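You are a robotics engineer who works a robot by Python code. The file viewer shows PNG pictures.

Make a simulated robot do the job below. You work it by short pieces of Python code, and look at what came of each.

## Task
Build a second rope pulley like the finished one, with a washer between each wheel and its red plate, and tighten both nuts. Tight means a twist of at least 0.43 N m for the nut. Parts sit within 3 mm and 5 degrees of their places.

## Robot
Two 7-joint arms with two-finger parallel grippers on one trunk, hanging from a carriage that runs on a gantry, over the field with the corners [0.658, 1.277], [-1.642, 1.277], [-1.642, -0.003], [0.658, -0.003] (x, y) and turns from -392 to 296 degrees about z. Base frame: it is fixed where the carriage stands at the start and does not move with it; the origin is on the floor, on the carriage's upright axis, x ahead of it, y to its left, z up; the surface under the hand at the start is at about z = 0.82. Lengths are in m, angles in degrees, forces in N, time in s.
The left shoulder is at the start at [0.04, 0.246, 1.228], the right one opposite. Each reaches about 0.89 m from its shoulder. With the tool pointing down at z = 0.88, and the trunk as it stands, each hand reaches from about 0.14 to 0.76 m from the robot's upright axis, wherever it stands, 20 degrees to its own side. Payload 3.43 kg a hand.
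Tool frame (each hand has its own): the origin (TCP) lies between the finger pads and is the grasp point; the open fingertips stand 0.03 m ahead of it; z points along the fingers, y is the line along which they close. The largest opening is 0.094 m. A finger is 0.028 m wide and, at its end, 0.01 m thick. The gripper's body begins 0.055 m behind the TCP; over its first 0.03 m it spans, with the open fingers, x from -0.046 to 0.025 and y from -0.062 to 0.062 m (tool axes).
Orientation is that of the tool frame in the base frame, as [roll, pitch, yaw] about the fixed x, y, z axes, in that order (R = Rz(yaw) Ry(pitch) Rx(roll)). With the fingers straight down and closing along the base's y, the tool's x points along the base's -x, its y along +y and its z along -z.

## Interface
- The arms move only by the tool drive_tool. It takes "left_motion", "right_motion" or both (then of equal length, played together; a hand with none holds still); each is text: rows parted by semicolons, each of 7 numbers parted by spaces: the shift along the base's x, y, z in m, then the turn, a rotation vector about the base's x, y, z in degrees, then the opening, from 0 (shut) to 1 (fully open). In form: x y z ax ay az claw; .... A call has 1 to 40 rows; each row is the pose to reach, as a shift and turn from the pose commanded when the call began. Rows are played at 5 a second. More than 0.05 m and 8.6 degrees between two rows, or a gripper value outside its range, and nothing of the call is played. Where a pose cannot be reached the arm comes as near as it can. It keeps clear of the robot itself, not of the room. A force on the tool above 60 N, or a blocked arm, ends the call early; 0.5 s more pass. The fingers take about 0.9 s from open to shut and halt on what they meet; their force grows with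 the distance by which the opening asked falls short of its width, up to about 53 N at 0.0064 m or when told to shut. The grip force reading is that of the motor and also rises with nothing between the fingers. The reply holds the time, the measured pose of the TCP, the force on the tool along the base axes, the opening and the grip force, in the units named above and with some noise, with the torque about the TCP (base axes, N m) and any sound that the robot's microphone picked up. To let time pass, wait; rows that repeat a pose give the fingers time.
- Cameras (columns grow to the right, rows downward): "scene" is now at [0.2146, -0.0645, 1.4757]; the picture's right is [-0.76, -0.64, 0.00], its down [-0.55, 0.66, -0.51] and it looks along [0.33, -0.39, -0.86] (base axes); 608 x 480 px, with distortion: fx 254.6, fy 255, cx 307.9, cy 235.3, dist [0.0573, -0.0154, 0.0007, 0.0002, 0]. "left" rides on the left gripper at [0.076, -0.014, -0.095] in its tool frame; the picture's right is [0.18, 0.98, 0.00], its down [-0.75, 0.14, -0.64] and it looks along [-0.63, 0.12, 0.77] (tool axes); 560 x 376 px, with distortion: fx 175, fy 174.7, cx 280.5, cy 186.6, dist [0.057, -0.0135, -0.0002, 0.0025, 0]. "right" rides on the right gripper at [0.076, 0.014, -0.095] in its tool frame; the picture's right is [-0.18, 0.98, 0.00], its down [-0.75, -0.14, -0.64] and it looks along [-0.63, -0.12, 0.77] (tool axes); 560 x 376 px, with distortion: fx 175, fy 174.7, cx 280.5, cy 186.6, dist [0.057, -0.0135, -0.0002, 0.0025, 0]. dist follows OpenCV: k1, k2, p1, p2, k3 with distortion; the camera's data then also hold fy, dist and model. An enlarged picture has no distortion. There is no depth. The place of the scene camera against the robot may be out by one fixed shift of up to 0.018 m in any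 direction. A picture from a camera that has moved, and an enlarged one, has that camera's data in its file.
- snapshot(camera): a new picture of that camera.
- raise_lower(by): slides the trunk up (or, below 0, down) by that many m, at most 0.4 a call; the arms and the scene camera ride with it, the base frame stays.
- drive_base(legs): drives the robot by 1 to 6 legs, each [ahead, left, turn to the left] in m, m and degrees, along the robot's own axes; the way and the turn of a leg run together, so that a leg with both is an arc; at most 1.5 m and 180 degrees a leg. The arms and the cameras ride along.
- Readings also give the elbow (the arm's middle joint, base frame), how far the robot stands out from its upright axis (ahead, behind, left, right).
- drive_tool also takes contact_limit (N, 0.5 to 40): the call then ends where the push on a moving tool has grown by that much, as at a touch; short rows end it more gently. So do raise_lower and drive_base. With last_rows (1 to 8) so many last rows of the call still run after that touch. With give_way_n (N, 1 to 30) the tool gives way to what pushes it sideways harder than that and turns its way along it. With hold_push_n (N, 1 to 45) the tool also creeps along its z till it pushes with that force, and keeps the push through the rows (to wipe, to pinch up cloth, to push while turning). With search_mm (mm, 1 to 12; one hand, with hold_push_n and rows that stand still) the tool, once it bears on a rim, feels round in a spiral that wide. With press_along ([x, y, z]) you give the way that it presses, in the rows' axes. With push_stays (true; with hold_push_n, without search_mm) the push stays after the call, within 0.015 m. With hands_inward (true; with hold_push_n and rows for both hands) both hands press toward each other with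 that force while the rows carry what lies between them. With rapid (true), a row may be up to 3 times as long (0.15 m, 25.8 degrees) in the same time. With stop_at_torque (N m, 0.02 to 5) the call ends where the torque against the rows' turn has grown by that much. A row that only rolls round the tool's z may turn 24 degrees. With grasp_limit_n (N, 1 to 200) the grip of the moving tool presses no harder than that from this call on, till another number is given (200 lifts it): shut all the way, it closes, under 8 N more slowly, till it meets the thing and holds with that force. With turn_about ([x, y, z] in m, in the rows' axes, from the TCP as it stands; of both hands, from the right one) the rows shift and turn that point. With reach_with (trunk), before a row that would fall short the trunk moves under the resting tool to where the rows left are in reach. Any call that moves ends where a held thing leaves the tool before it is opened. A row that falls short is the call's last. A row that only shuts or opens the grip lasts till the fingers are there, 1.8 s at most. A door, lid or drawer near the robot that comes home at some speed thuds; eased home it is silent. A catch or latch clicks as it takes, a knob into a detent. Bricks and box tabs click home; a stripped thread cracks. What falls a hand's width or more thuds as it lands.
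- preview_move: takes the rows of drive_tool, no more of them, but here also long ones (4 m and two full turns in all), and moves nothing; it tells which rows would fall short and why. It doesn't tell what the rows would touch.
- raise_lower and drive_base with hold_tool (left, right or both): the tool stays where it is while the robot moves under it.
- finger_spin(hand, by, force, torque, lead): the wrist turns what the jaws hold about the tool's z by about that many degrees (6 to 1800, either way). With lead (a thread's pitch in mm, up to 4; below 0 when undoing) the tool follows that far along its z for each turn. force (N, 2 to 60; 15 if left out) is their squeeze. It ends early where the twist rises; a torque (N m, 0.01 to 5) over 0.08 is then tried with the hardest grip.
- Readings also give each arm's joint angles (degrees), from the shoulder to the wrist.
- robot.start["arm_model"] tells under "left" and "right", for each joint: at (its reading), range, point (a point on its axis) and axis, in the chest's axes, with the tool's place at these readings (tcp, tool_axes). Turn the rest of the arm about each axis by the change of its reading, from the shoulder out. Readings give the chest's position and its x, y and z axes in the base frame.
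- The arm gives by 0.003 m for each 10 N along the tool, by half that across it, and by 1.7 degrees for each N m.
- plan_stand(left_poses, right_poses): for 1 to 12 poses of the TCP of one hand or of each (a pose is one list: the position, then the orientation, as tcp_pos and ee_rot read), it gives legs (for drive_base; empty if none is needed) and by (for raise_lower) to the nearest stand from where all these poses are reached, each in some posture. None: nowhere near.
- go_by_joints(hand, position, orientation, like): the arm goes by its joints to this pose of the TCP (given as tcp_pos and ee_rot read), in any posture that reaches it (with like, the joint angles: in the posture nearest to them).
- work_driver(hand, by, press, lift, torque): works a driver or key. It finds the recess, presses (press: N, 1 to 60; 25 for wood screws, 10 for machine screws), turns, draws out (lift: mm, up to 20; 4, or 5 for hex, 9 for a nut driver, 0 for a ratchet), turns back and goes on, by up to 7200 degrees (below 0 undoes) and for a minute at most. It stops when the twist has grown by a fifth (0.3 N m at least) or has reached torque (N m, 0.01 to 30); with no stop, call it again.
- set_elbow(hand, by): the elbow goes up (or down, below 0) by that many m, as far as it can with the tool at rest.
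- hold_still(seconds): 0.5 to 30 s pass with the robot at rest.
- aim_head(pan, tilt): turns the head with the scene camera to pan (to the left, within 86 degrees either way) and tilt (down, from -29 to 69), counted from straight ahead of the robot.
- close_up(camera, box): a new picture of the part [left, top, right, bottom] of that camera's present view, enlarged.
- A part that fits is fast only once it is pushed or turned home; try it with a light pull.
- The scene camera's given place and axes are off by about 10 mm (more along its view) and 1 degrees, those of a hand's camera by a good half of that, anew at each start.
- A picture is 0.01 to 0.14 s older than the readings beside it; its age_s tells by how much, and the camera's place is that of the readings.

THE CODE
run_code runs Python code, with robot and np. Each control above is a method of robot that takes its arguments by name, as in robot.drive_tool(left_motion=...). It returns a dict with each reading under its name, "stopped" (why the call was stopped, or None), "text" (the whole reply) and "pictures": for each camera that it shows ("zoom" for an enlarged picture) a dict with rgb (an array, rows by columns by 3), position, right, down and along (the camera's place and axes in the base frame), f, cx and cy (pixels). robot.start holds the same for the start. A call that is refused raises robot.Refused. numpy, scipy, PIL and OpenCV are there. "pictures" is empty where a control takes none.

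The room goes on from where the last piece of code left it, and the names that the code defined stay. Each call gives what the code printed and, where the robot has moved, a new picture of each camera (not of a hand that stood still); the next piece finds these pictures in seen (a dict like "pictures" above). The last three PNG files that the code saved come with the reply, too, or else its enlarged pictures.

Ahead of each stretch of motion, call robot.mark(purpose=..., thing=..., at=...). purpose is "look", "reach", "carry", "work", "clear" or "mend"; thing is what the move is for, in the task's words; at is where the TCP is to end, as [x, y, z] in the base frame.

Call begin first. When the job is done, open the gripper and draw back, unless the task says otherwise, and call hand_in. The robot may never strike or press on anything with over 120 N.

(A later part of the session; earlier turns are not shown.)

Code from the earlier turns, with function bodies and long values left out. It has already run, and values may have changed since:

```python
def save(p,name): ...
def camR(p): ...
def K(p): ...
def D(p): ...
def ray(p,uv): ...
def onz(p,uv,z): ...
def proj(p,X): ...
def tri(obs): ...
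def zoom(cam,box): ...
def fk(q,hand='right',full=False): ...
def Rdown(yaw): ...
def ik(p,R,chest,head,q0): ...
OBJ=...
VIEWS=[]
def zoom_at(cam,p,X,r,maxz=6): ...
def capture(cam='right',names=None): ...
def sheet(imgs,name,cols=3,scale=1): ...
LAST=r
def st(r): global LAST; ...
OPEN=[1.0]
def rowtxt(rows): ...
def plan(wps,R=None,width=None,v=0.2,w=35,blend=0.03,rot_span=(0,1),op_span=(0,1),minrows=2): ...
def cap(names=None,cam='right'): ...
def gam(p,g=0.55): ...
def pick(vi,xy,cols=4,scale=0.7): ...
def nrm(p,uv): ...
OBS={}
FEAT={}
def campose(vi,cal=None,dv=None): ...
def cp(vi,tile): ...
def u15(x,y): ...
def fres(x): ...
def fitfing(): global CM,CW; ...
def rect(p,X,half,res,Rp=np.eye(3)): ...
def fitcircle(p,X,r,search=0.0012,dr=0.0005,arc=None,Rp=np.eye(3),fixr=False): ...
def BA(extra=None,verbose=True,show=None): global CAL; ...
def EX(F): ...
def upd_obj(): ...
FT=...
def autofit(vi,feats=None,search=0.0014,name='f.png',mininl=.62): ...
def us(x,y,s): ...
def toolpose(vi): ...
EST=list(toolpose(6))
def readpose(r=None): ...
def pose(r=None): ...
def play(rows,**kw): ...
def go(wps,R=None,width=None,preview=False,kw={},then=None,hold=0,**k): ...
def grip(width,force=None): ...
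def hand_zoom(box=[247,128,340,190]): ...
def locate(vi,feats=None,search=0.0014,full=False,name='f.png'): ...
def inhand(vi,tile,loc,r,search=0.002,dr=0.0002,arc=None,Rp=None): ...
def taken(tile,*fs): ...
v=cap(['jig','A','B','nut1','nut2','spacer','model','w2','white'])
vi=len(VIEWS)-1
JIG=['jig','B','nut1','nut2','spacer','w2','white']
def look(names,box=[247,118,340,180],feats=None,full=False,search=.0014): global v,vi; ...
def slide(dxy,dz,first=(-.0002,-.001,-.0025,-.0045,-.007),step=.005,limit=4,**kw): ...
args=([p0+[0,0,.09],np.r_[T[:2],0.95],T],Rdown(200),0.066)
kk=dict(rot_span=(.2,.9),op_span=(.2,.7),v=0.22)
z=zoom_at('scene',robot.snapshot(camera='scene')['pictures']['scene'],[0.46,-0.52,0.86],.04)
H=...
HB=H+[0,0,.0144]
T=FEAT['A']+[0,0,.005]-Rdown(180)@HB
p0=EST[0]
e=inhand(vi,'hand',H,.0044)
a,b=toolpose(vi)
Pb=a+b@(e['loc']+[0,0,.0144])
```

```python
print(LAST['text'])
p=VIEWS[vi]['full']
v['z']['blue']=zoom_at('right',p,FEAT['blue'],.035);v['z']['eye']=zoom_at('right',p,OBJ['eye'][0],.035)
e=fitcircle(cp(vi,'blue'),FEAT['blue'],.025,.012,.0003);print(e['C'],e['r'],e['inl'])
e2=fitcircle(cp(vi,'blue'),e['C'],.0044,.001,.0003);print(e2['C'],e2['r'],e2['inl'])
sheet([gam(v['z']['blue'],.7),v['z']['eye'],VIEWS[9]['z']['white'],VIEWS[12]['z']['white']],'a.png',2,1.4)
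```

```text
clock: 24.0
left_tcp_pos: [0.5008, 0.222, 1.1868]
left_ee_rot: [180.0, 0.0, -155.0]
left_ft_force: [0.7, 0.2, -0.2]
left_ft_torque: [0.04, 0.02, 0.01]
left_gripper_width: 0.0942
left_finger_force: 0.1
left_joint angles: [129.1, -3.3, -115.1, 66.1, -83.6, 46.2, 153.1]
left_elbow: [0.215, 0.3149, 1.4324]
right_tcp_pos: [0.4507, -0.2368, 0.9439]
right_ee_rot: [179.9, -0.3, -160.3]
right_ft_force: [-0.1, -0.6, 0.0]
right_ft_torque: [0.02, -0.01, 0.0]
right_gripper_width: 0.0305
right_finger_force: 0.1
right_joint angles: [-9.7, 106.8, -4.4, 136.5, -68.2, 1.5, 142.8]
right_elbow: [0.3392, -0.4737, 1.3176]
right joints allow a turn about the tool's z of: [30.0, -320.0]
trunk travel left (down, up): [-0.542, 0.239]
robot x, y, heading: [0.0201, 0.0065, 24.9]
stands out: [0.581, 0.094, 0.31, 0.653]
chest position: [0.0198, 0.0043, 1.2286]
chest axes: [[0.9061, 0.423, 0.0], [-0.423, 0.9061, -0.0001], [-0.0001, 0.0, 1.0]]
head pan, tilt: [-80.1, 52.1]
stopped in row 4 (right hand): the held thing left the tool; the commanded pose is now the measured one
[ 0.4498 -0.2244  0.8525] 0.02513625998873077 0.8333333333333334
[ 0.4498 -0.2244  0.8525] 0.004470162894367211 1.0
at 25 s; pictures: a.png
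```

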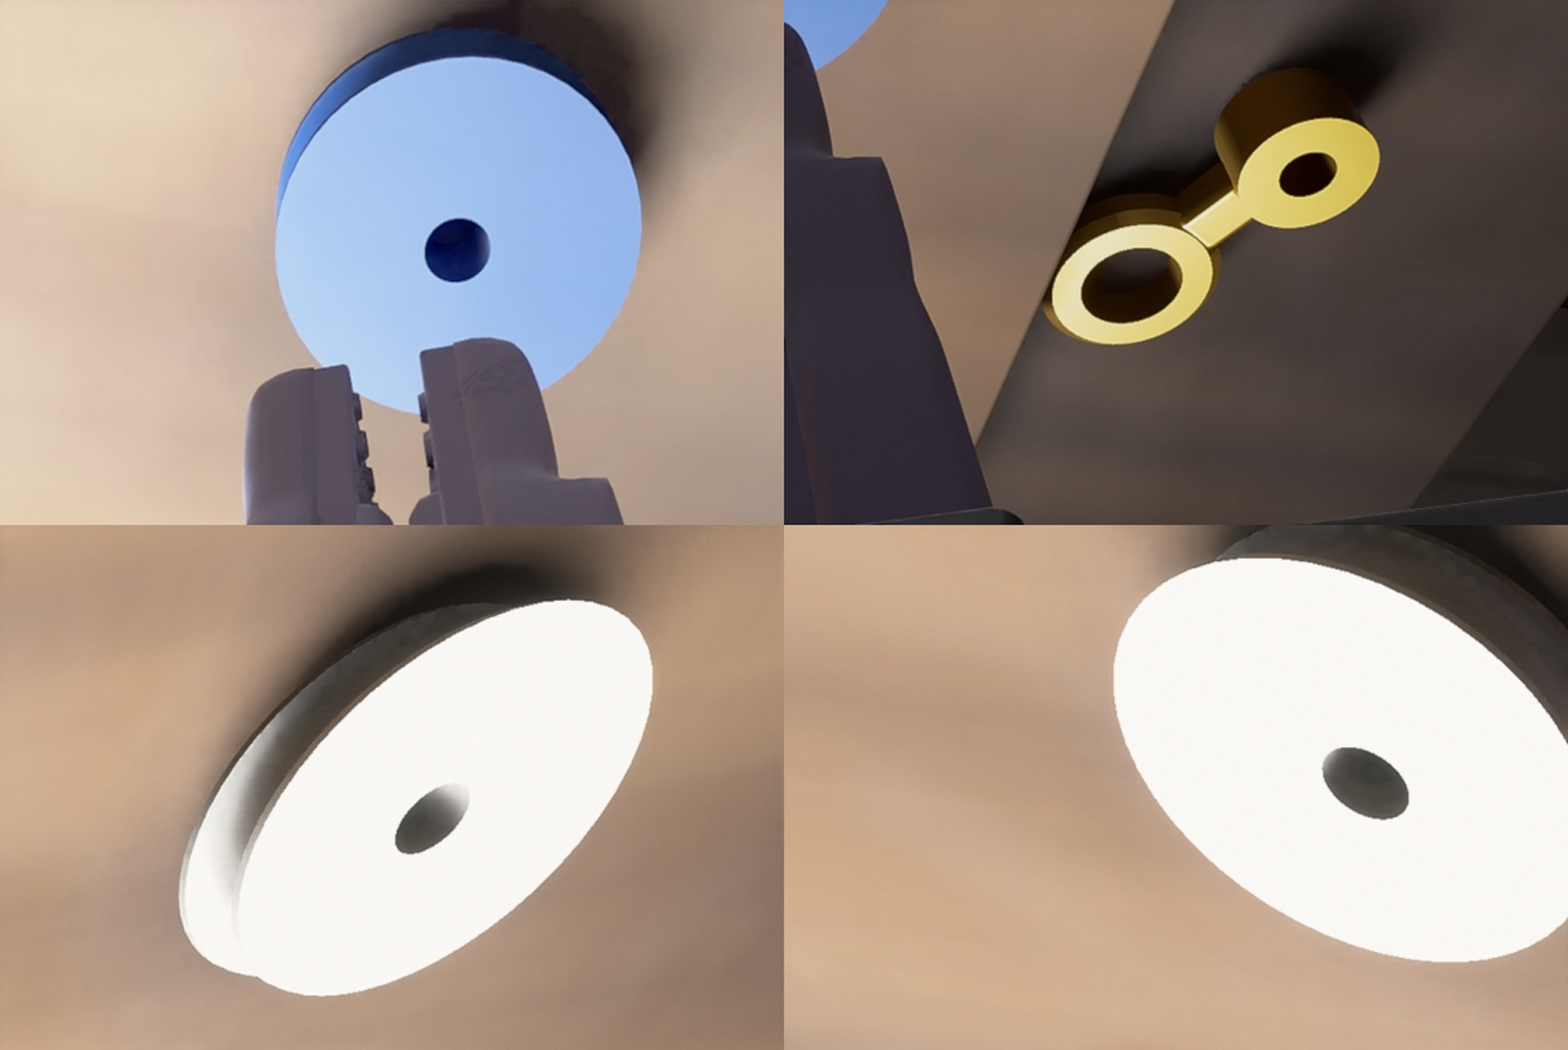

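```python
BL=e2['C'].copy();VI_EYE1=vi
T=np.r_[BL[:2],0.8683]
robot.mark(purpose='mend',thing='blue wheel',at=list(T))
go([T+[0,0,.022]],Rdown(200),0.06,v=0.07,op_span=(0,.01))
assert LAST['right_gripper_width']>0.056
go([T],Rdown(200),v=0.04,kw=dict(contact_limit=4))
look(['white','w2','mid'],[230,112,360,199])
a,b=toolpose(vi);e=inhand(vi,'hand',b.T@(BL-a),.0044)
```

```text
t 26.8 pos [0.449, -0.2249, 0.8887] rot [179.9, 0.0, -160.3] F [0.3, -0.2, 0.7] T [0.0, -0.02, 0.0] w 0.0603 gf 0.0 
  q [-32.4, 107.6, 6.5, 133.3, -59.9, -6.7, 142.8] chest [0.0198, 0.0044, 1.2286] stopped: None
  > right joints allow a turn about the tool's z of: [30.0, -320.0]
  est [ 0.4498 -0.2244  0.8903] readpose [ 0.4503 -0.2248  0.8899]
t 28.6 pos [0.4499, -0.2257, 0.8675] rot [179.9, 0.0, -160.3] F [0.4, -0.1, 0.7] T [0.0, -0.02, 0.02] w 0.0603 gf 0.0 
  q [-39.2, 108.7, 8.4, 131.5, -55.9, -9.0, 141.8] chest [0.0197, 0.0043, 1.2286] stopped: stopped in row 4 (right hand): the force on the tool changed by as much as was asked; the commanded pose now lies on the row's line, as far along as the tool got
  > right joints allow a turn about the tool's z of: [30.0, -320.0]
  > stopped in row 4 (right hand): the force on the tool changed by as much as was asked; the commanded pose now lies on the row's line, as far along as the tool got
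  est [ 0.4502 -0.2254  0.8685] readpose [ 0.4502 -0.2254  0.8685]
view 14 right ['white', 'w2', 'mid']
dv [ 0.1067  1.3287 -0.7643] [0.0803 0.0169 0.0406] {'white': 0.05}
tool [ 0.4497 -0.2244  0.869 ] [ 179.86    0.06 -160.25] minus est mm [-0.556   1.0461  0.5437]
in hand mm [-0.05 -0.2  16.53] r 4.45 inl 1.00 world [ 0.4498 -0.2245  0.8525]
at 29 s; pictures: scene, right, f.png, a.png
```

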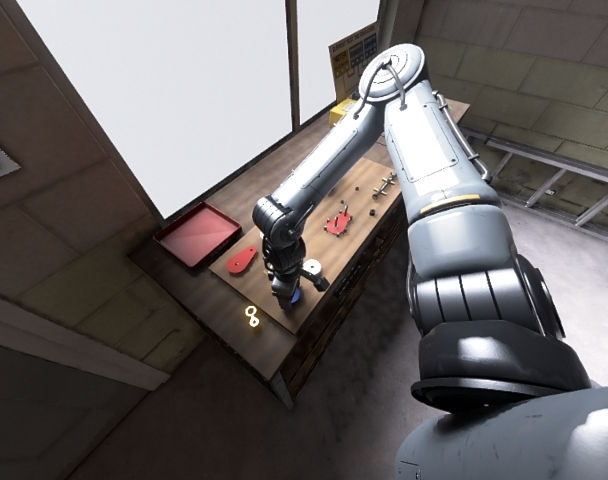

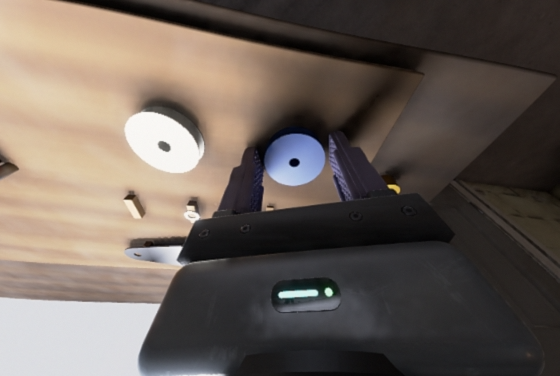

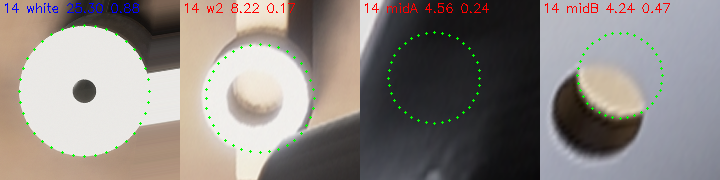

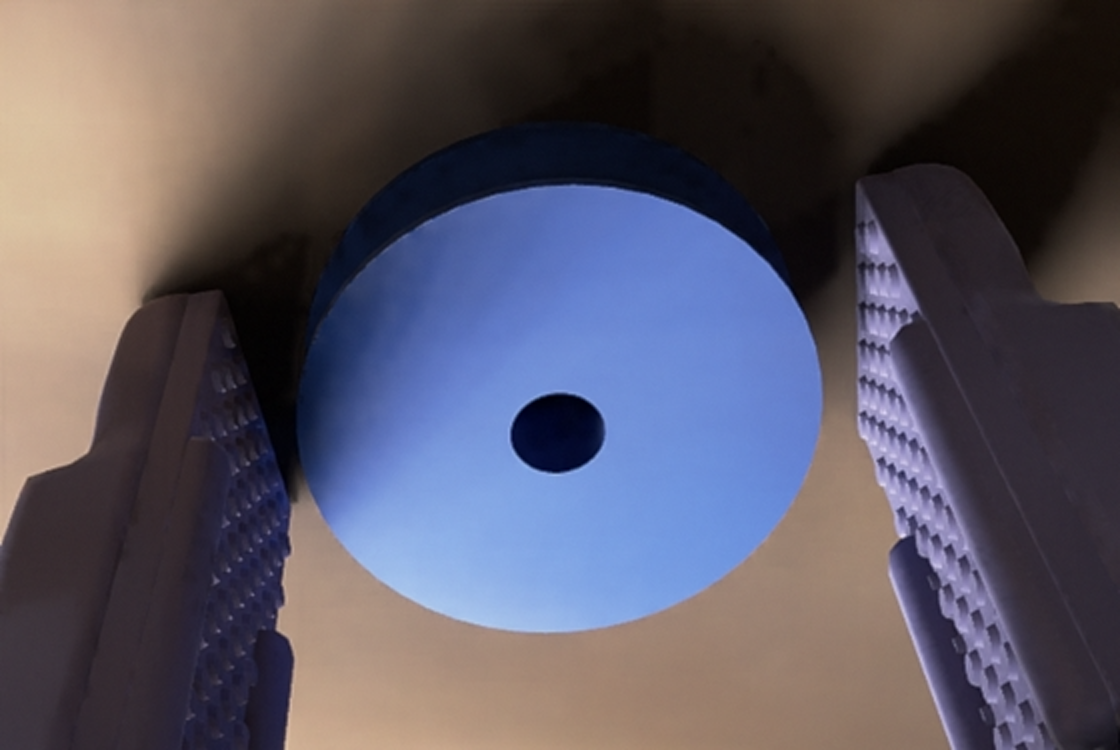

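```python
play([[0,0,.0002,0,0,0,0]],grasp_limit_n=45)
go([EST[0]+[0,0,.02]],v=0.04,hold=2)
look(['white','w2','mid'],[230,112,360,199],search=.0025)
e=inhand(vi,'hand',[0,0,.0167],.0044);e1=inhand(vi,'hand',[0,0,.0167],.025)
```

```text
t 29.8 pos [0.4499, -0.2259, 0.8675] rot [179.9, 0.0, -160.3] F [-0.5, -0.2, 1.2] T [-0.01, -0.01, -0.01] w 0.0479 gf 41.9 
  q [-39.2, 108.7, 8.4, 131.4, -55.9, -9.0, 141.8] chest [0.0197, 0.0043, 1.2286] stopped: None
  > right joints allow a turn about the tool's z of: [30.0, -320.0]
  est [ 0.4497 -0.2244  0.8692] readpose [ 0.4506 -0.2257  0.8684]
t 31.0 pos [0.4501, -0.2261, 0.8887] rot [179.9, 0.0, -160.3] F [-0.1, -0.3, -0.5] T [0.02, 0.04, -0.01] w 0.0479 gf 41.4 
  q [-32.4, 107.4, 6.3, 133.2, -59.9, -6.8, 142.5] chest [0.0197, 0.0043, 1.2286] stopped: None
  > right_mean force: [-0.19, 0.16, -0.13]
  > right joints allow a turn about the tool's z of: [30.0, -320.0]
  est [ 0.4497 -0.2244  0.8892] readpose [ 0.4504 -0.2259  0.8891]
view 15 right ['white', 'w2', 'mid']
dv [ 0.8481  1.3519 -0.2496] [ 0.0841 -0.025   0.059 ] {'white': 0.04, 'w2': 0.02, 'midB': 0.02}
tool [ 0.4499 -0.2252  0.8891] [ 179.87    0.12 -160.21] minus est mm [ 0.2274 -0.8164 -0.1111]
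in hand mm [-0.25 -0.05 16.7 ] r 4.47 inl 0.92 world [ 0.4502 -0.2251  0.8724]
in hand mm [-0.26 -0.02 16.7 ] r 25.15 inl 0.75 world [ 0.4502 -0.2251  0.8724]
at 31 s; pictures: scene, right, f.png, a.png
```

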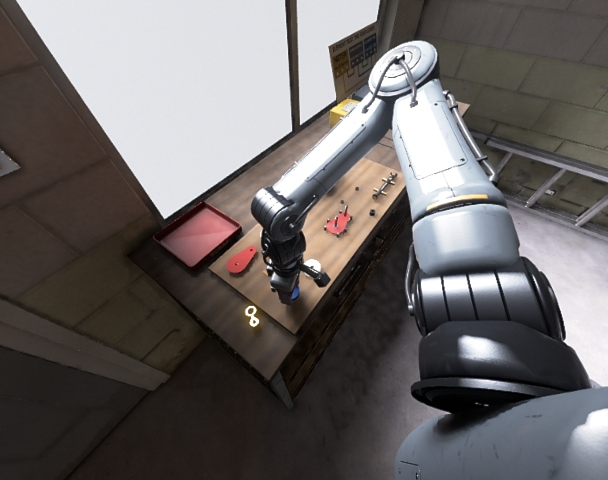

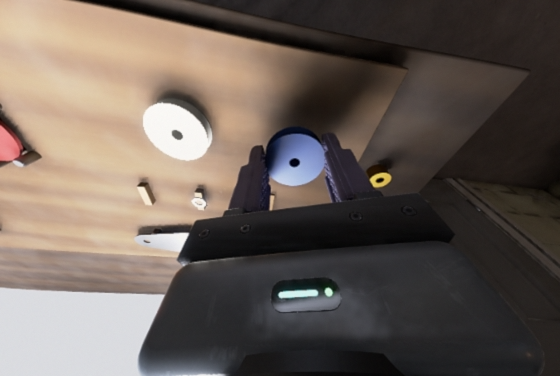

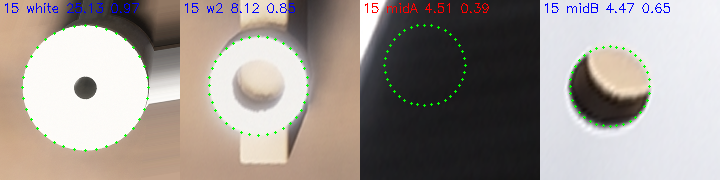

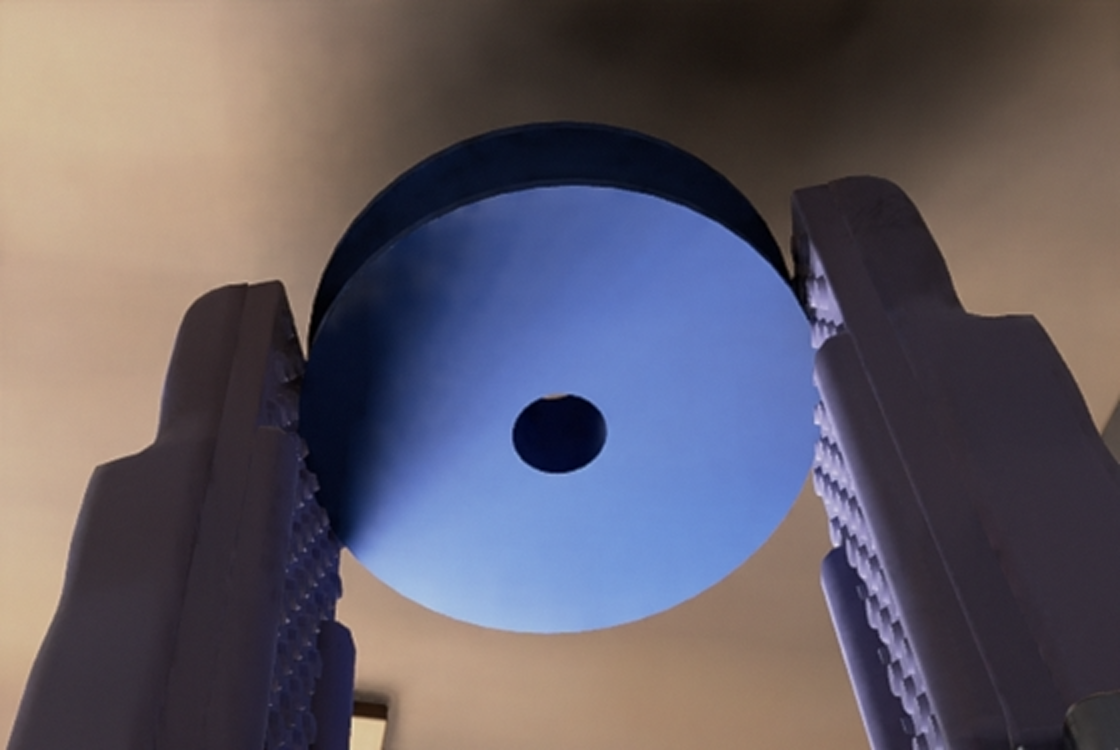

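```python
H=np.array([-.00015,-.00005,.01655]);HB=H+[0,0,.014]
T=FEAT['A']+[0,0,.004]-Rdown(180)@HB
robot.mark(purpose='carry',thing='blue wheel',at=[FEAT['A'][0],FEAT['A'][1],0.879])
p0=EST[0]
go([p0+[0,-.02,.035],T+[-.005,.07,.022],T+[0,0,.022],T],Rdown(180),v=0.12,hold=1,rot_span=(.1,.8),blend=.03)
look(JIG,[230,112,360,199])
e=inhand(vi,'hand',H,.0044);a,b=toolpose(vi);Pb=a+b@(e['loc']+[0,0,.014]);print((Pb-FEAT['A'])*1000)
```

```text
t 35.0 pos [0.4801, -0.4971, 0.9319] rot [-180.0, 0.1, -179.9] F [0.2, 0.0, -0.3] T [-0.02, 0.01, -0.02] w 0.0479 gf 41.9 
  q [15.6, 123.4, -61.6, 109.2, -40.5, 18.1, 119.5] chest [0.0197, 0.0043, 1.2283] stopped: None
  > right joints allow a turn about the tool's z of: [60.0, -320.0]
  est [ 0.4794 -0.4972  0.932 ] readpose [ 0.4803 -0.4971  0.932 ]
view 16 right ['jig', 'B', 'nut1', 'nut2', 'spacer', 'w2', 'white']
dv [-0.4459 -0.2599  0.3553] [ 0.0632 -0.0025  0.0355] {'white': 0.05, 'w2': 0.08, 'B': 0.13, 'spacer': 0.04, 'nut1': 0.04, 'nut2': 0.04, 'p1': 0.04, 'p2': 0.05, 'p5': 0.03, 'p6': 0.01}
tool [ 0.4799 -0.497   0.9318] [ 179.97    0.1  -179.92] minus est mm [ 0.5213  0.2374 -0.2156]
in hand mm [-0.12 -0.06 16.55] r 4.45 inl 0.92 world [ 0.4801 -0.497   0.9152]
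[0.5394 0.2449 3.7847]
at 35 s; pictures: scene, right, f.png, a.png
```

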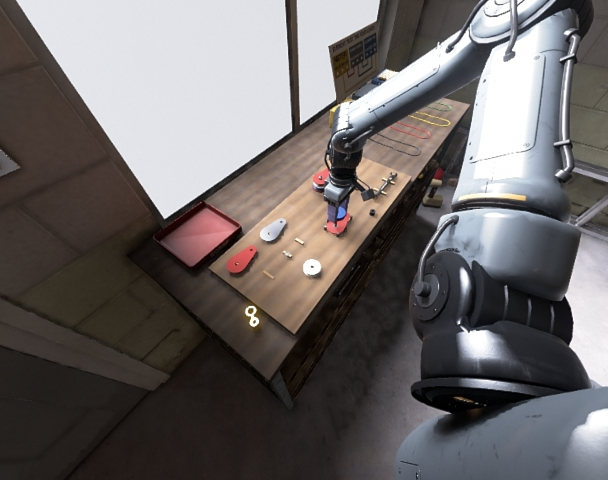

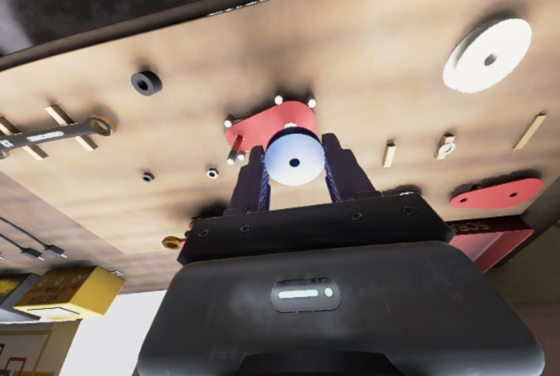

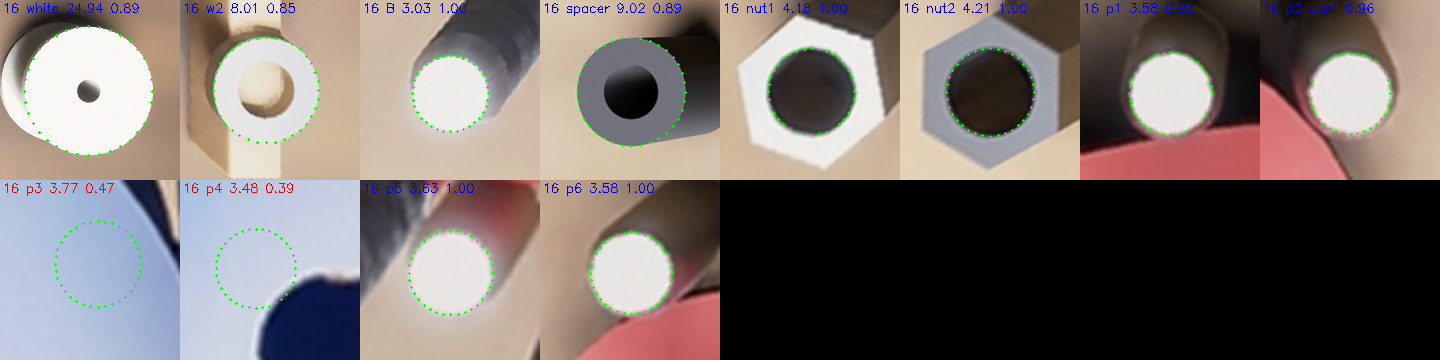

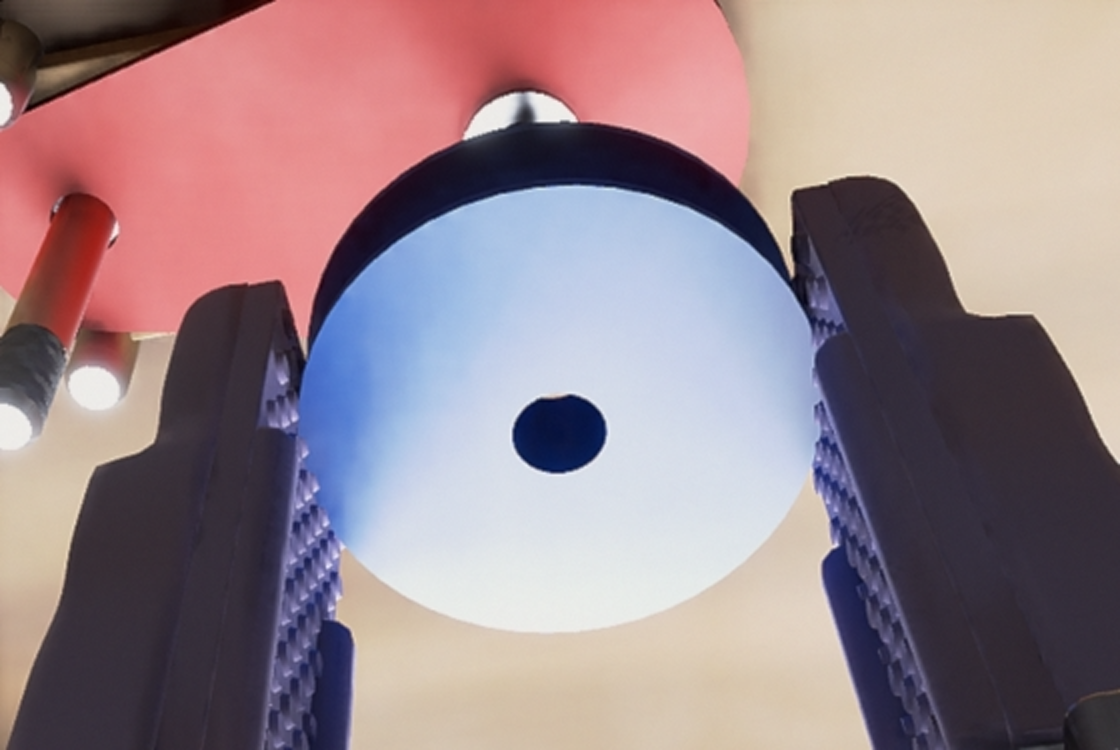

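```python
def slide(dxy,dz,first=(-.001,-.0025,-.004,-.006,-.009),step=.005,limit=5,drift=(0,0),rv=(0,0,0),**kw):
    zs=[z for z in first if z>dz];z=zs[-1] if zs else 0
    while z-step>dz+.004: z-=step;zs.append(z)
    if z>dz+.004: zs.append(dz+.003)
    zs+=[dz+.0015,dz]
    return play([[dxy[0]+drift[0]*z/dz,dxy[1]+drift[1]*z/dz,z,*rv,OPEN[0]] for z in zs],contact_limit=limit,**kw)
slide((FEAT['A']-Pb)[:2],0.8765-EST[0][2],drift=(-.0003,.0003))
look(JIG+['A'],[230,112,360,199])
e=inhand(vi,'hand',H,.025);print((e['C']-FEAT['A'])*1000)
```

```text
t 39.0 pos [0.478, -0.4959, 0.8785] rot [179.9, 0.0, -179.9] F [0.4, -0.9, 1.0] T [0.01, -0.01, -0.01] w 0.0479 gf 42.2 
  q [14.3, 116.6, -64.2, 106.3, -37.9, 13.3, 118.9] chest [0.0197, 0.0043, 1.2282] stopped: stopped in row 16 (right hand): the force on the tool changed by as much as was asked; the commanded pose now lies on the row's line, as far along as the tool got
  > right joints allow a turn about the tool's z of: [60.0, -320.0]
  > stopped in row 16 (right hand): the force on the tool changed by as much as was asked; the commanded pose now lies on the row's line, as far along as the tool got
  est [ 0.4784 -0.4959  0.8788] readpose [ 0.4784 -0.4959  0.8788]
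view 17 right ['jig', 'B', 'nut1', 'nut2', 'spacer', 'w2', 'A']
dv [ 0.2697  0.1136 -0.7409] [ 0.0586 -0.0152 -0.0334] {'w2': 0.04, 'A': 0.76, 'B': 0.29, 'spacer': 0.07, 'nut1': 0.03, 'nut2': 0.01, 'p2': 0.05, 'p3': 0.09, 'p5': 0.05, 'p6': 0.01}
tool [ 0.4782 -0.4968  0.8788] [ 179.93    0.05 -179.94] minus est mm [-0.2184 -0.8344  0.0171]
in hand mm [-0.08 -0.06 16.55] r 25.12 inl 0.81 world [ 0.4783 -0.4968  0.8623]
[ -1.2747   0.4501 -35.1769]
at 39 s; pictures: scene, right, f.png, a.png
```

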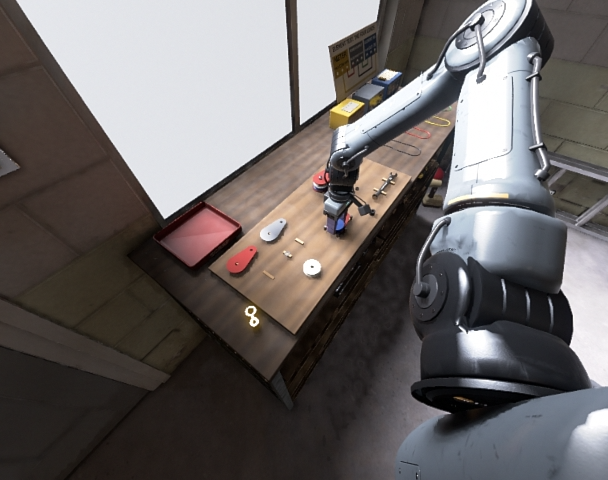

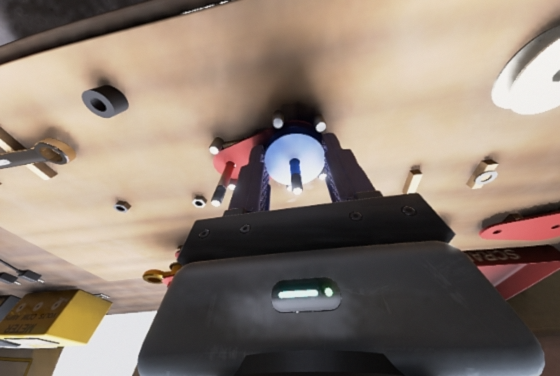

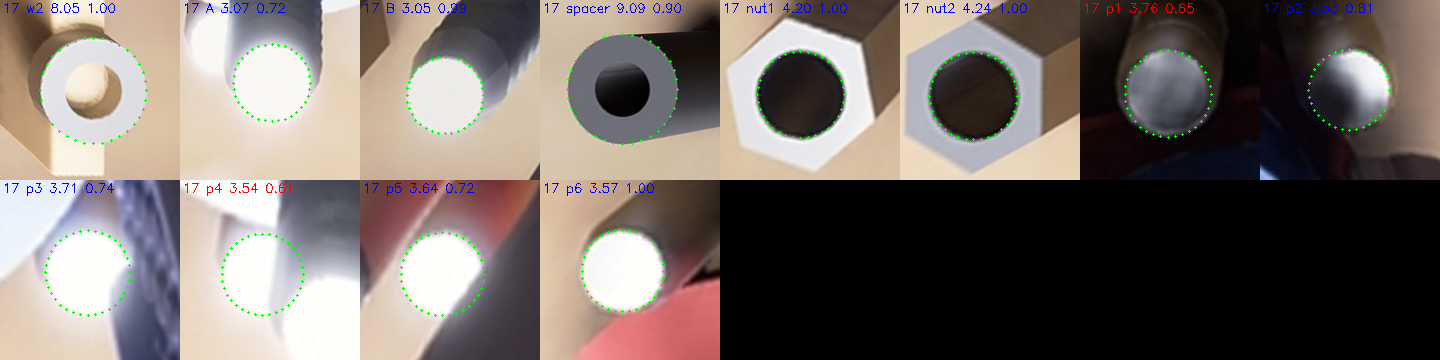

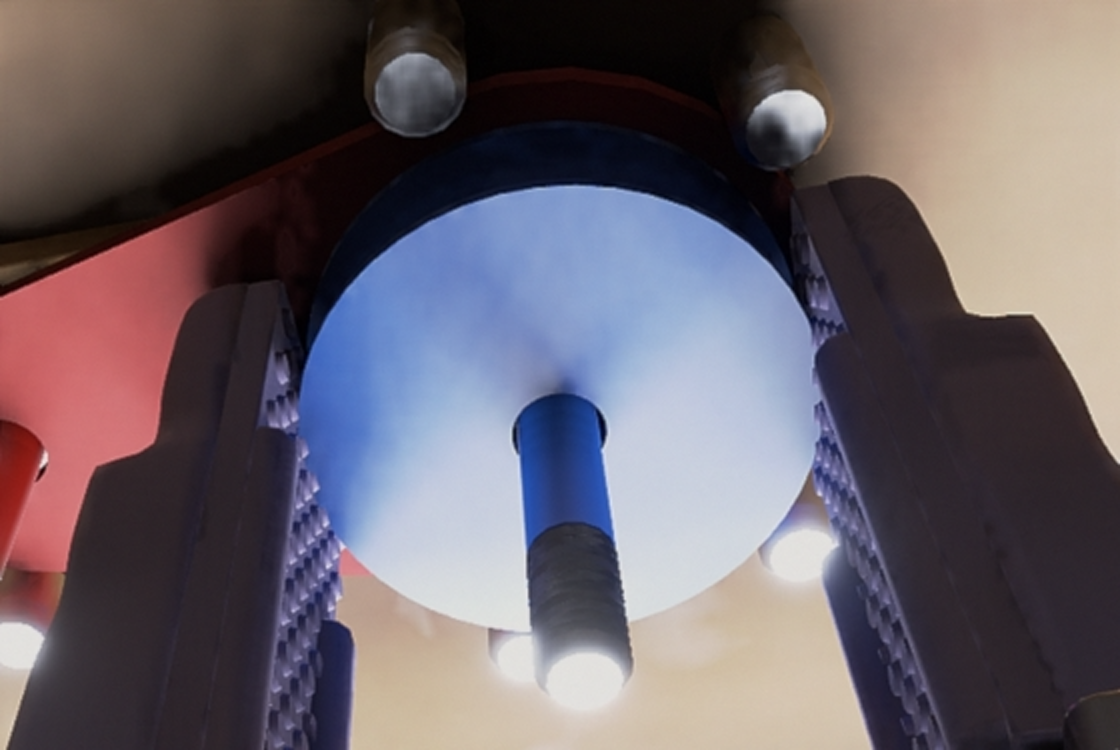

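```python
for k in list(OBS):
    if k[1] in 'AB' and k[0]>=10: del OBS[k]
FT.pop('A');FT.pop('B');BOLT={'A':FEAT['A'].copy(),'B':FEAT['B'].copy()}
def bolts(names='AB',search=.0018):
    vis=[]
    for n in names:
        if n not in v['z']: continue
        X=BOLT[n].copy();X[2]=FEAT[n][2]
        e=fitcircle(cp(vi,n),X,.003,search,.0001)
        if e is None: continue
        ok=abs(e['r']-.003)<.00015 and e['inl']>.62
        print('bolt',n,e['C'],'moved mm',np.round((e['C']-FEAT[n])*1000,2),'r %.2f inl %.2f'%(e['r']*1000,e['inl']),ok);vis.append(e['vis'])
        if ok: BOLT[n]=e['C']
    return vis
p0=EST[0].copy()
robot.mark(purpose='clear',thing='blue wheel',at=list(p0+[0,0,.065]))
grip(0.057)
T=np.r_[FEAT['spacer'][:2],0.896]
robot.mark(purpose='reach',thing='spacer',at=[T[0],T[1],0.872])
go([p0+[0,0,.075],np.r_[T[:2],0.95],T],Rdown(180),0.032,op_span=(.35,.6),v=0.16,blend=.02,hold=1)
look(JIG+['A'],[247,105,340,167]);bolts();
```

```text
t 39.8 pos [0.4779, -0.4959, 0.8785] rot [179.9, 0.0, -179.9] F [0.1, 0.0, 0.5] T [0.01, -0.02, 0.0] w 0.0571 gf 0.1 
  q [14.3, 116.6, -64.2, 106.3, -37.9, 13.2, 118.9] chest [0.0197, 0.0043, 1.2282] stopped: None
  > right_mean force: [-0.17, -0.04, 0.06]
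  > right joints allow a turn about the tool's z of: [60.0, -320.0]
  est [ 0.4782 -0.4968  0.8788] readpose [ 0.4785 -0.4961  0.8788]
t 42.3 pos [0.4119, -0.6245, 0.8932] rot [-179.9, -0.3, -180.0] F [-0.7, 0.4, -0.5] T [0.04, -0.02, 0.0] w 0.0333 gf 0.0 
  q [21.9, 121.4, -85.3, 95.0, -29.1, 24.6, 104.7] chest [0.0197, 0.0044, 1.2283] stopped: None
  > right joints allow a turn about the tool's z of: [80.0, -320.0]
  est [ 0.4126 -0.6244  0.896 ] readpose [ 0.4128 -0.6242  0.8945]
view 18 right ['jig', 'B', 'nut1', 'nut2', 'spacer', 'A']
dv [ 0.3051 -0.5887  0.5554] [-0.0209 -0.0416 -0.0052] {'spacer': 0.06, 'p1': 0.05, 'p2': 0.04, 'p6': 0.07}
tool [ 0.413  -0.624   0.8952] [-179.86   -0.29 -179.99] minus est mm [ 0.4074  0.3495 -0.7983]
bolt A [ 0.4786 -0.4969  0.8975] moved mm [-0.99  0.38  0.  ] r 3.01 inl 0.94 True
bolt B [ 0.4778 -0.5575  0.8976] moved mm [-1.6  -0.36  0.  ] r 2.93 inl 0.43 False
at 42 s; pictures: scene, right, f.png, a.png
```

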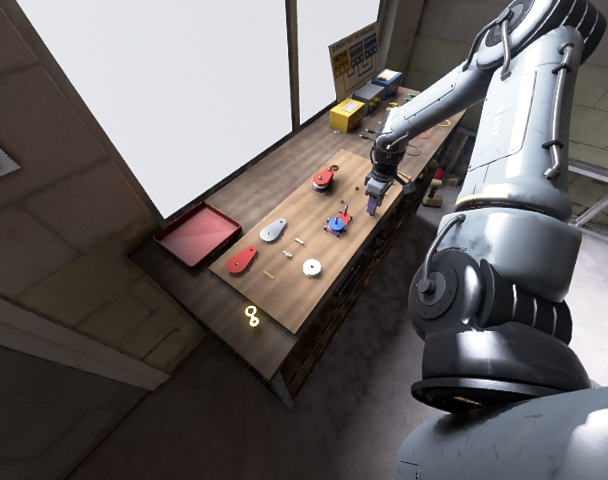

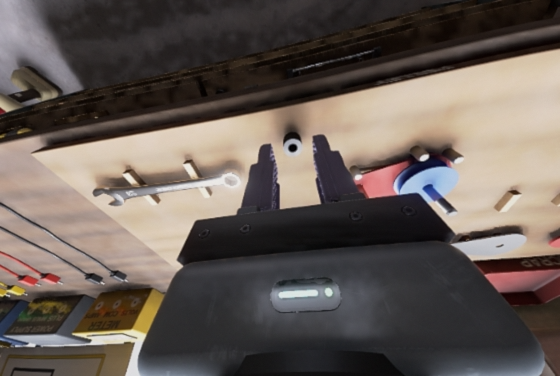

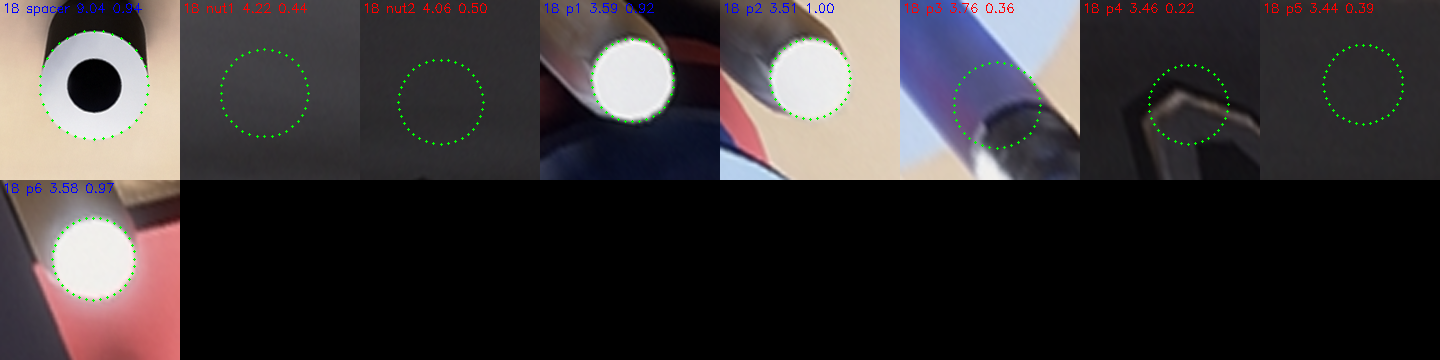

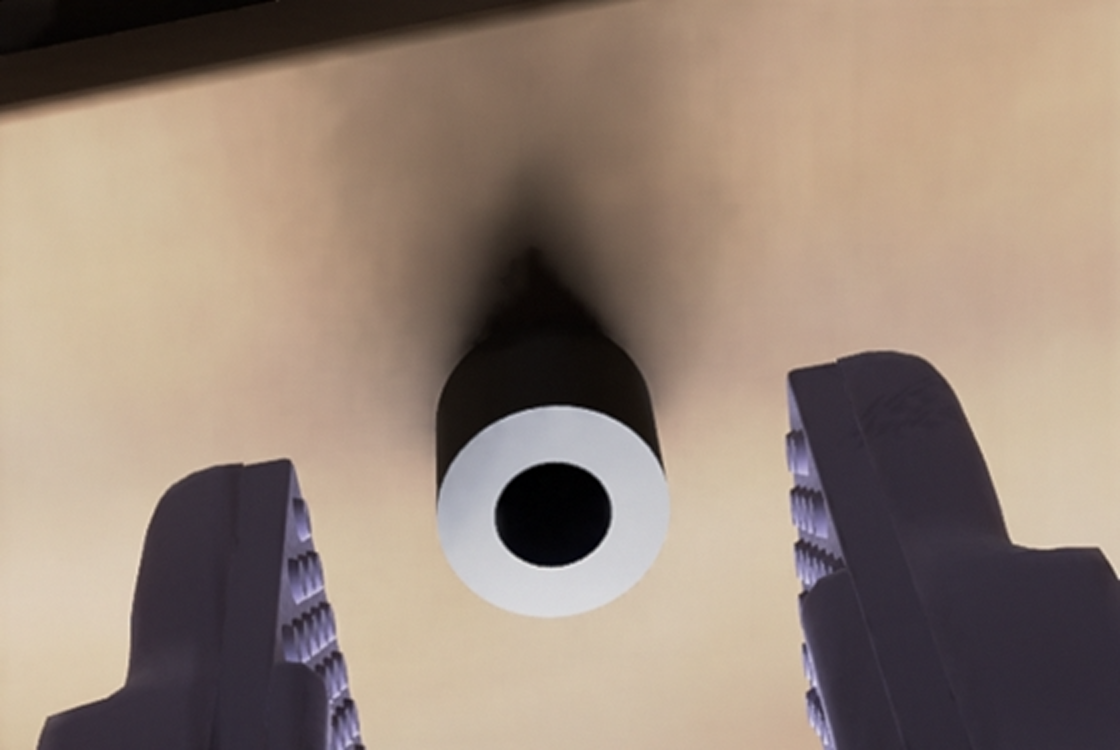

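```python
T=np.r_[FEAT['spacer'][:2],0.872]
go([T],Rdown(180),v=0.05,then=0,kw=dict(grasp_limit_n=40))
taken('spacer','spacer')
look(JIG)
a,b=toolpose(vi);e=inhand(vi,'hand',b.T@(FEAT['spacer']-a),.0045);H=e['loc'];RG=b.copy()
assert 0.015<LAST['right_gripper_width']<0.019
HB=H+[0,0,.0156]
T=BOLT['B']+[0,0,.025]-Rdown(180)@HB
robot.mark(purpose='carry',thing='spacer',at=[FEAT['B'][0],FEAT['B'][1],0.880])
p0=EST[0]
go([p0+[0,0,.09],T+[0,0,.012],T],Rdown(180),v=0.12,hold=1)
look(JIG+['A'],[247,112,340,174]);vb=bolts()
e=inhand(vi,'hand',H,.0045);a,b=toolpose(vi);Pb=a+b@(e['loc']+[0,0,.0156]);print((Pb-BOLT['B'])*1000);sheet(vb+[e['vis']],'b.png',4)
```

```text
t 44.5 pos [0.4113, -0.6257, 0.8718] rot [179.8, 0.0, 180.0] F [0.2, 0.0, -0.1] T [-0.02, 0.0, -0.03] w 0.0167 gf 37.4 
  q [22.7, 118.5, -87.5, 93.2, -27.2, 23.4, 104.8] chest [0.0197, 0.0043, 1.2282] stopped: None
  > right_mean force: [0.1, 0.11, -0.18]
  > right joints allow a turn about the tool's z of: [80.0, -320.0]
  est [ 0.4126 -0.6244  0.872 ] readpose [ 0.4127 -0.6257  0.8725]
view 19 right ['jig', 'B', 'nut1', 'nut2']
dv [ 0.6493 -0.1728 -0.6644] [-0.0851 -0.0075 -0.0113] {'p1': 0.07, 'p2': 0.04, 'p6': 0.16}
tool [ 0.4127 -0.6254  0.8727] [179.8    0.07 179.89] minus est mm [ 0.124  -1.0595  0.6711]
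in hand mm [ 0.46 -0.03 18.57] r 4.47 inl 1.00 world [ 0.4123 -0.6254  0.8541]
t 47.0 pos [0.4792, -0.5572, 0.9555] rot [-179.8, 0.2, -180.0] F [-0.8, 0.8, -0.1] T [0.02, 0.06, 0.02] w 0.0165 gf 37.1 
  q [16.1, 125.5, -65.3, 101.2, -39.8, 25.3, 112.5] chest [0.0197, 0.0043, 1.2281] stopped: None
  > right joints allow a turn about the tool's z of: [70.0, -330.0]
  est [ 0.4799 -0.5571  0.9567] readpose [ 0.48   -0.5565  0.9562]
view 20 right ['jig', 'B', 'nut1', 'nut2', 'w2', 'white', 'A']
dv [ 0.1425  0.001  -0.0233] [-0.0253 -0.0215 -0.0682] {'w2': 0.13, 'nut1': 0.07, 'nut2': 0.03, 'p2': 0.04, 'p3': 0.06, 'p4': 0.09, 'p6': 0.02}
tool [ 0.4802 -0.5559  0.9568] [-179.75    0.21 -179.99] minus est mm [0.311  1.1918 0.071 ]
bolt A [ 0.4787 -0.4968  0.8975] moved mm [-0.88  0.46  0.  ] r 3.02 inl 0.93 True
bolt B [ 0.4795 -0.5568  0.8976] moved mm [0.04 0.34 0.  ] r 3.04 inl 0.97 True
in hand mm [ 0.48 -0.03 18.57] r 4.48 inl 1.00 world [ 0.4798 -0.556   0.9382]
[ 0.3745  0.7067 25.07  ]
at 47 s; pictures: scene, right, f.png, a.png, b.png
```

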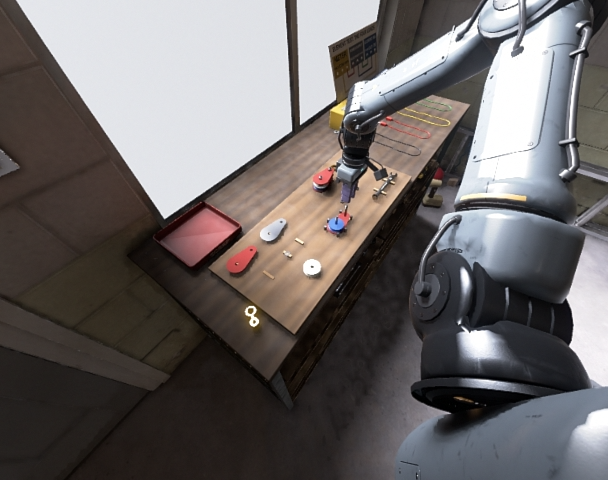

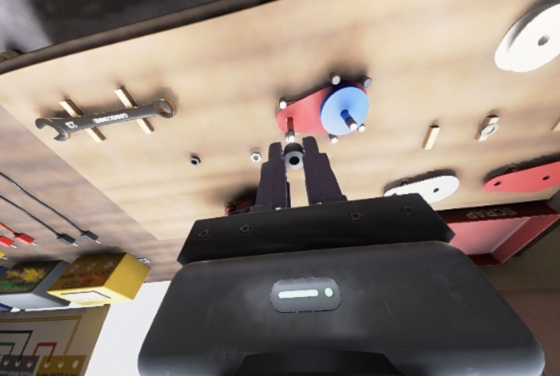

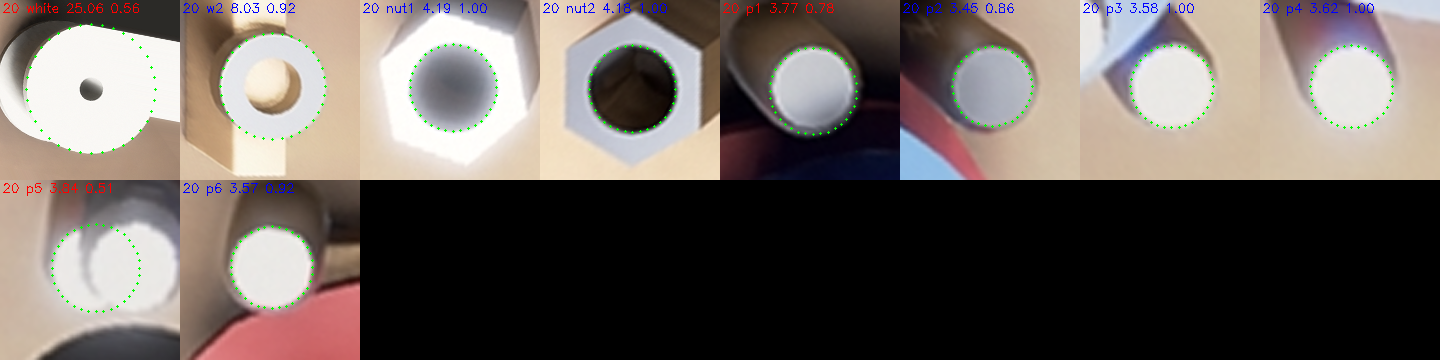

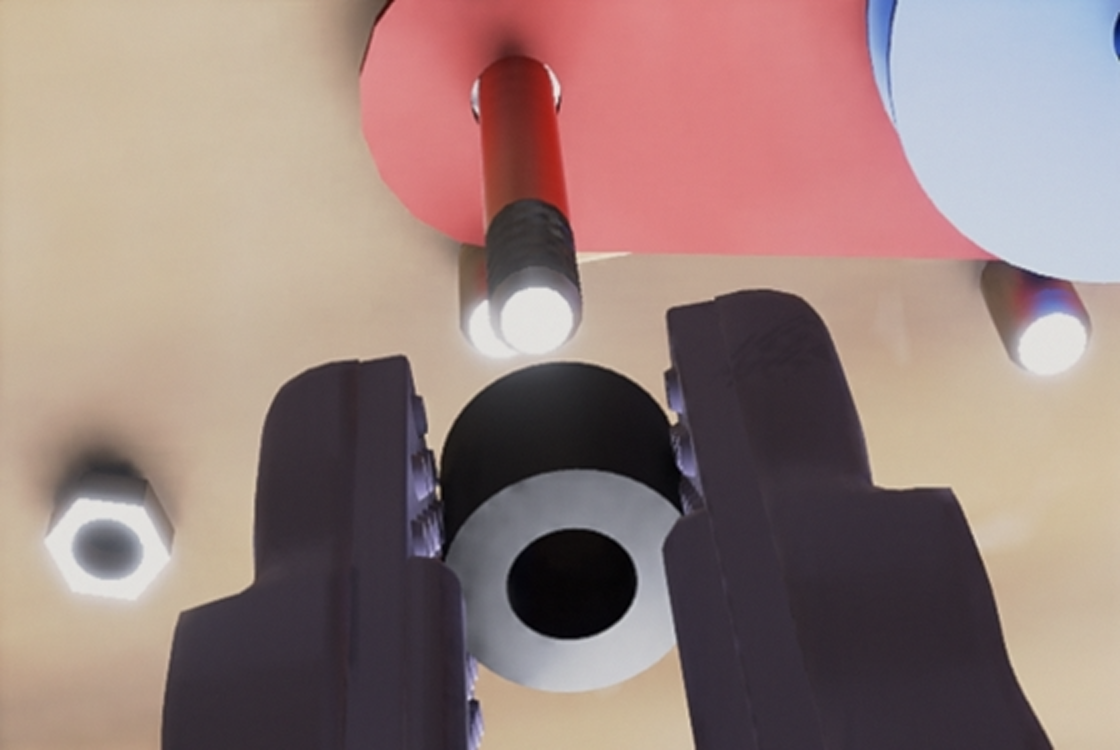

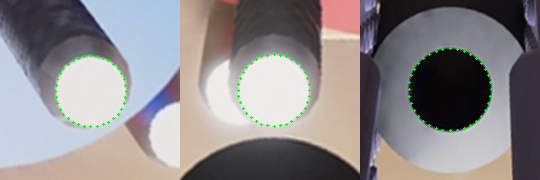

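```python
slide((BOLT['B']-Pb)[:2]*0.75,0.8790-EST[0][2],first=(-.005,-.01,-.015,-.02,-.023,-.025,-.027,-.030))
look(JIG+['A'],[247,125,340,187]);vb=bolts()
e=inhand(vi,'hand',H,.009);
```

```text
t 51.6 pos [0.4802, -0.5574, 0.8798] rot [-179.8, 0.2, -180.0] F [-0.4, 0.4, -0.6] T [0.01, 0.0, -0.02] w 0.0165 gf 38.3 
  q [14.0, 116.2, -68.6, 97.0, -35.0, 19.4, 112.7] chest [0.0202, 0.0051, 1.2294] stopped: stopped in row 19 (right hand): the force on the tool changed by as much as was asked; the commanded pose now lies on the row's line, as far along as the tool got
  > right joints allow a turn about the tool's z of: [70.0, -330.0]
  > stopped in row 19 (right hand): the force on the tool changed by as much as was asked; the commanded pose now lies on the row's line, as far along as the tool got
  est [ 0.4813 -0.5567  0.8813] readpose [ 0.4813 -0.5567  0.8813]
view 21 right ['jig', 'B', 'nut1', 'nut2', 'A']
dv [0.1459 0.0424 0.3288] [ 0.0075 -0.0592 -0.0042] {'nut1': 0.04, 'nut2': 0.01, 'p1': 0.11, 'p2': 0.05, 'p4': 0.16, 'p6': 0.06}
tool [ 0.4802 -0.557   0.8814] [-179.8     0.28 -179.96] minus est mm [-1.0153 -0.3363  0.1044]
bolt A [ 0.4785 -0.4971  0.8975] moved mm [-1.01  0.17  0.  ] r 3.01 inl 1.00 True
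bolt B [ 0.4789 -0.5571  0.8976] moved mm [-0.57  0.06  0.  ] r 3.02 inl 0.74 True
in hand mm [ 0.45 -0.01 18.57] r 9.07 inl 0.54 world [ 0.4799 -0.5571  0.8628]
at 52 s; pictures: scene, right, f.png, a.png
```

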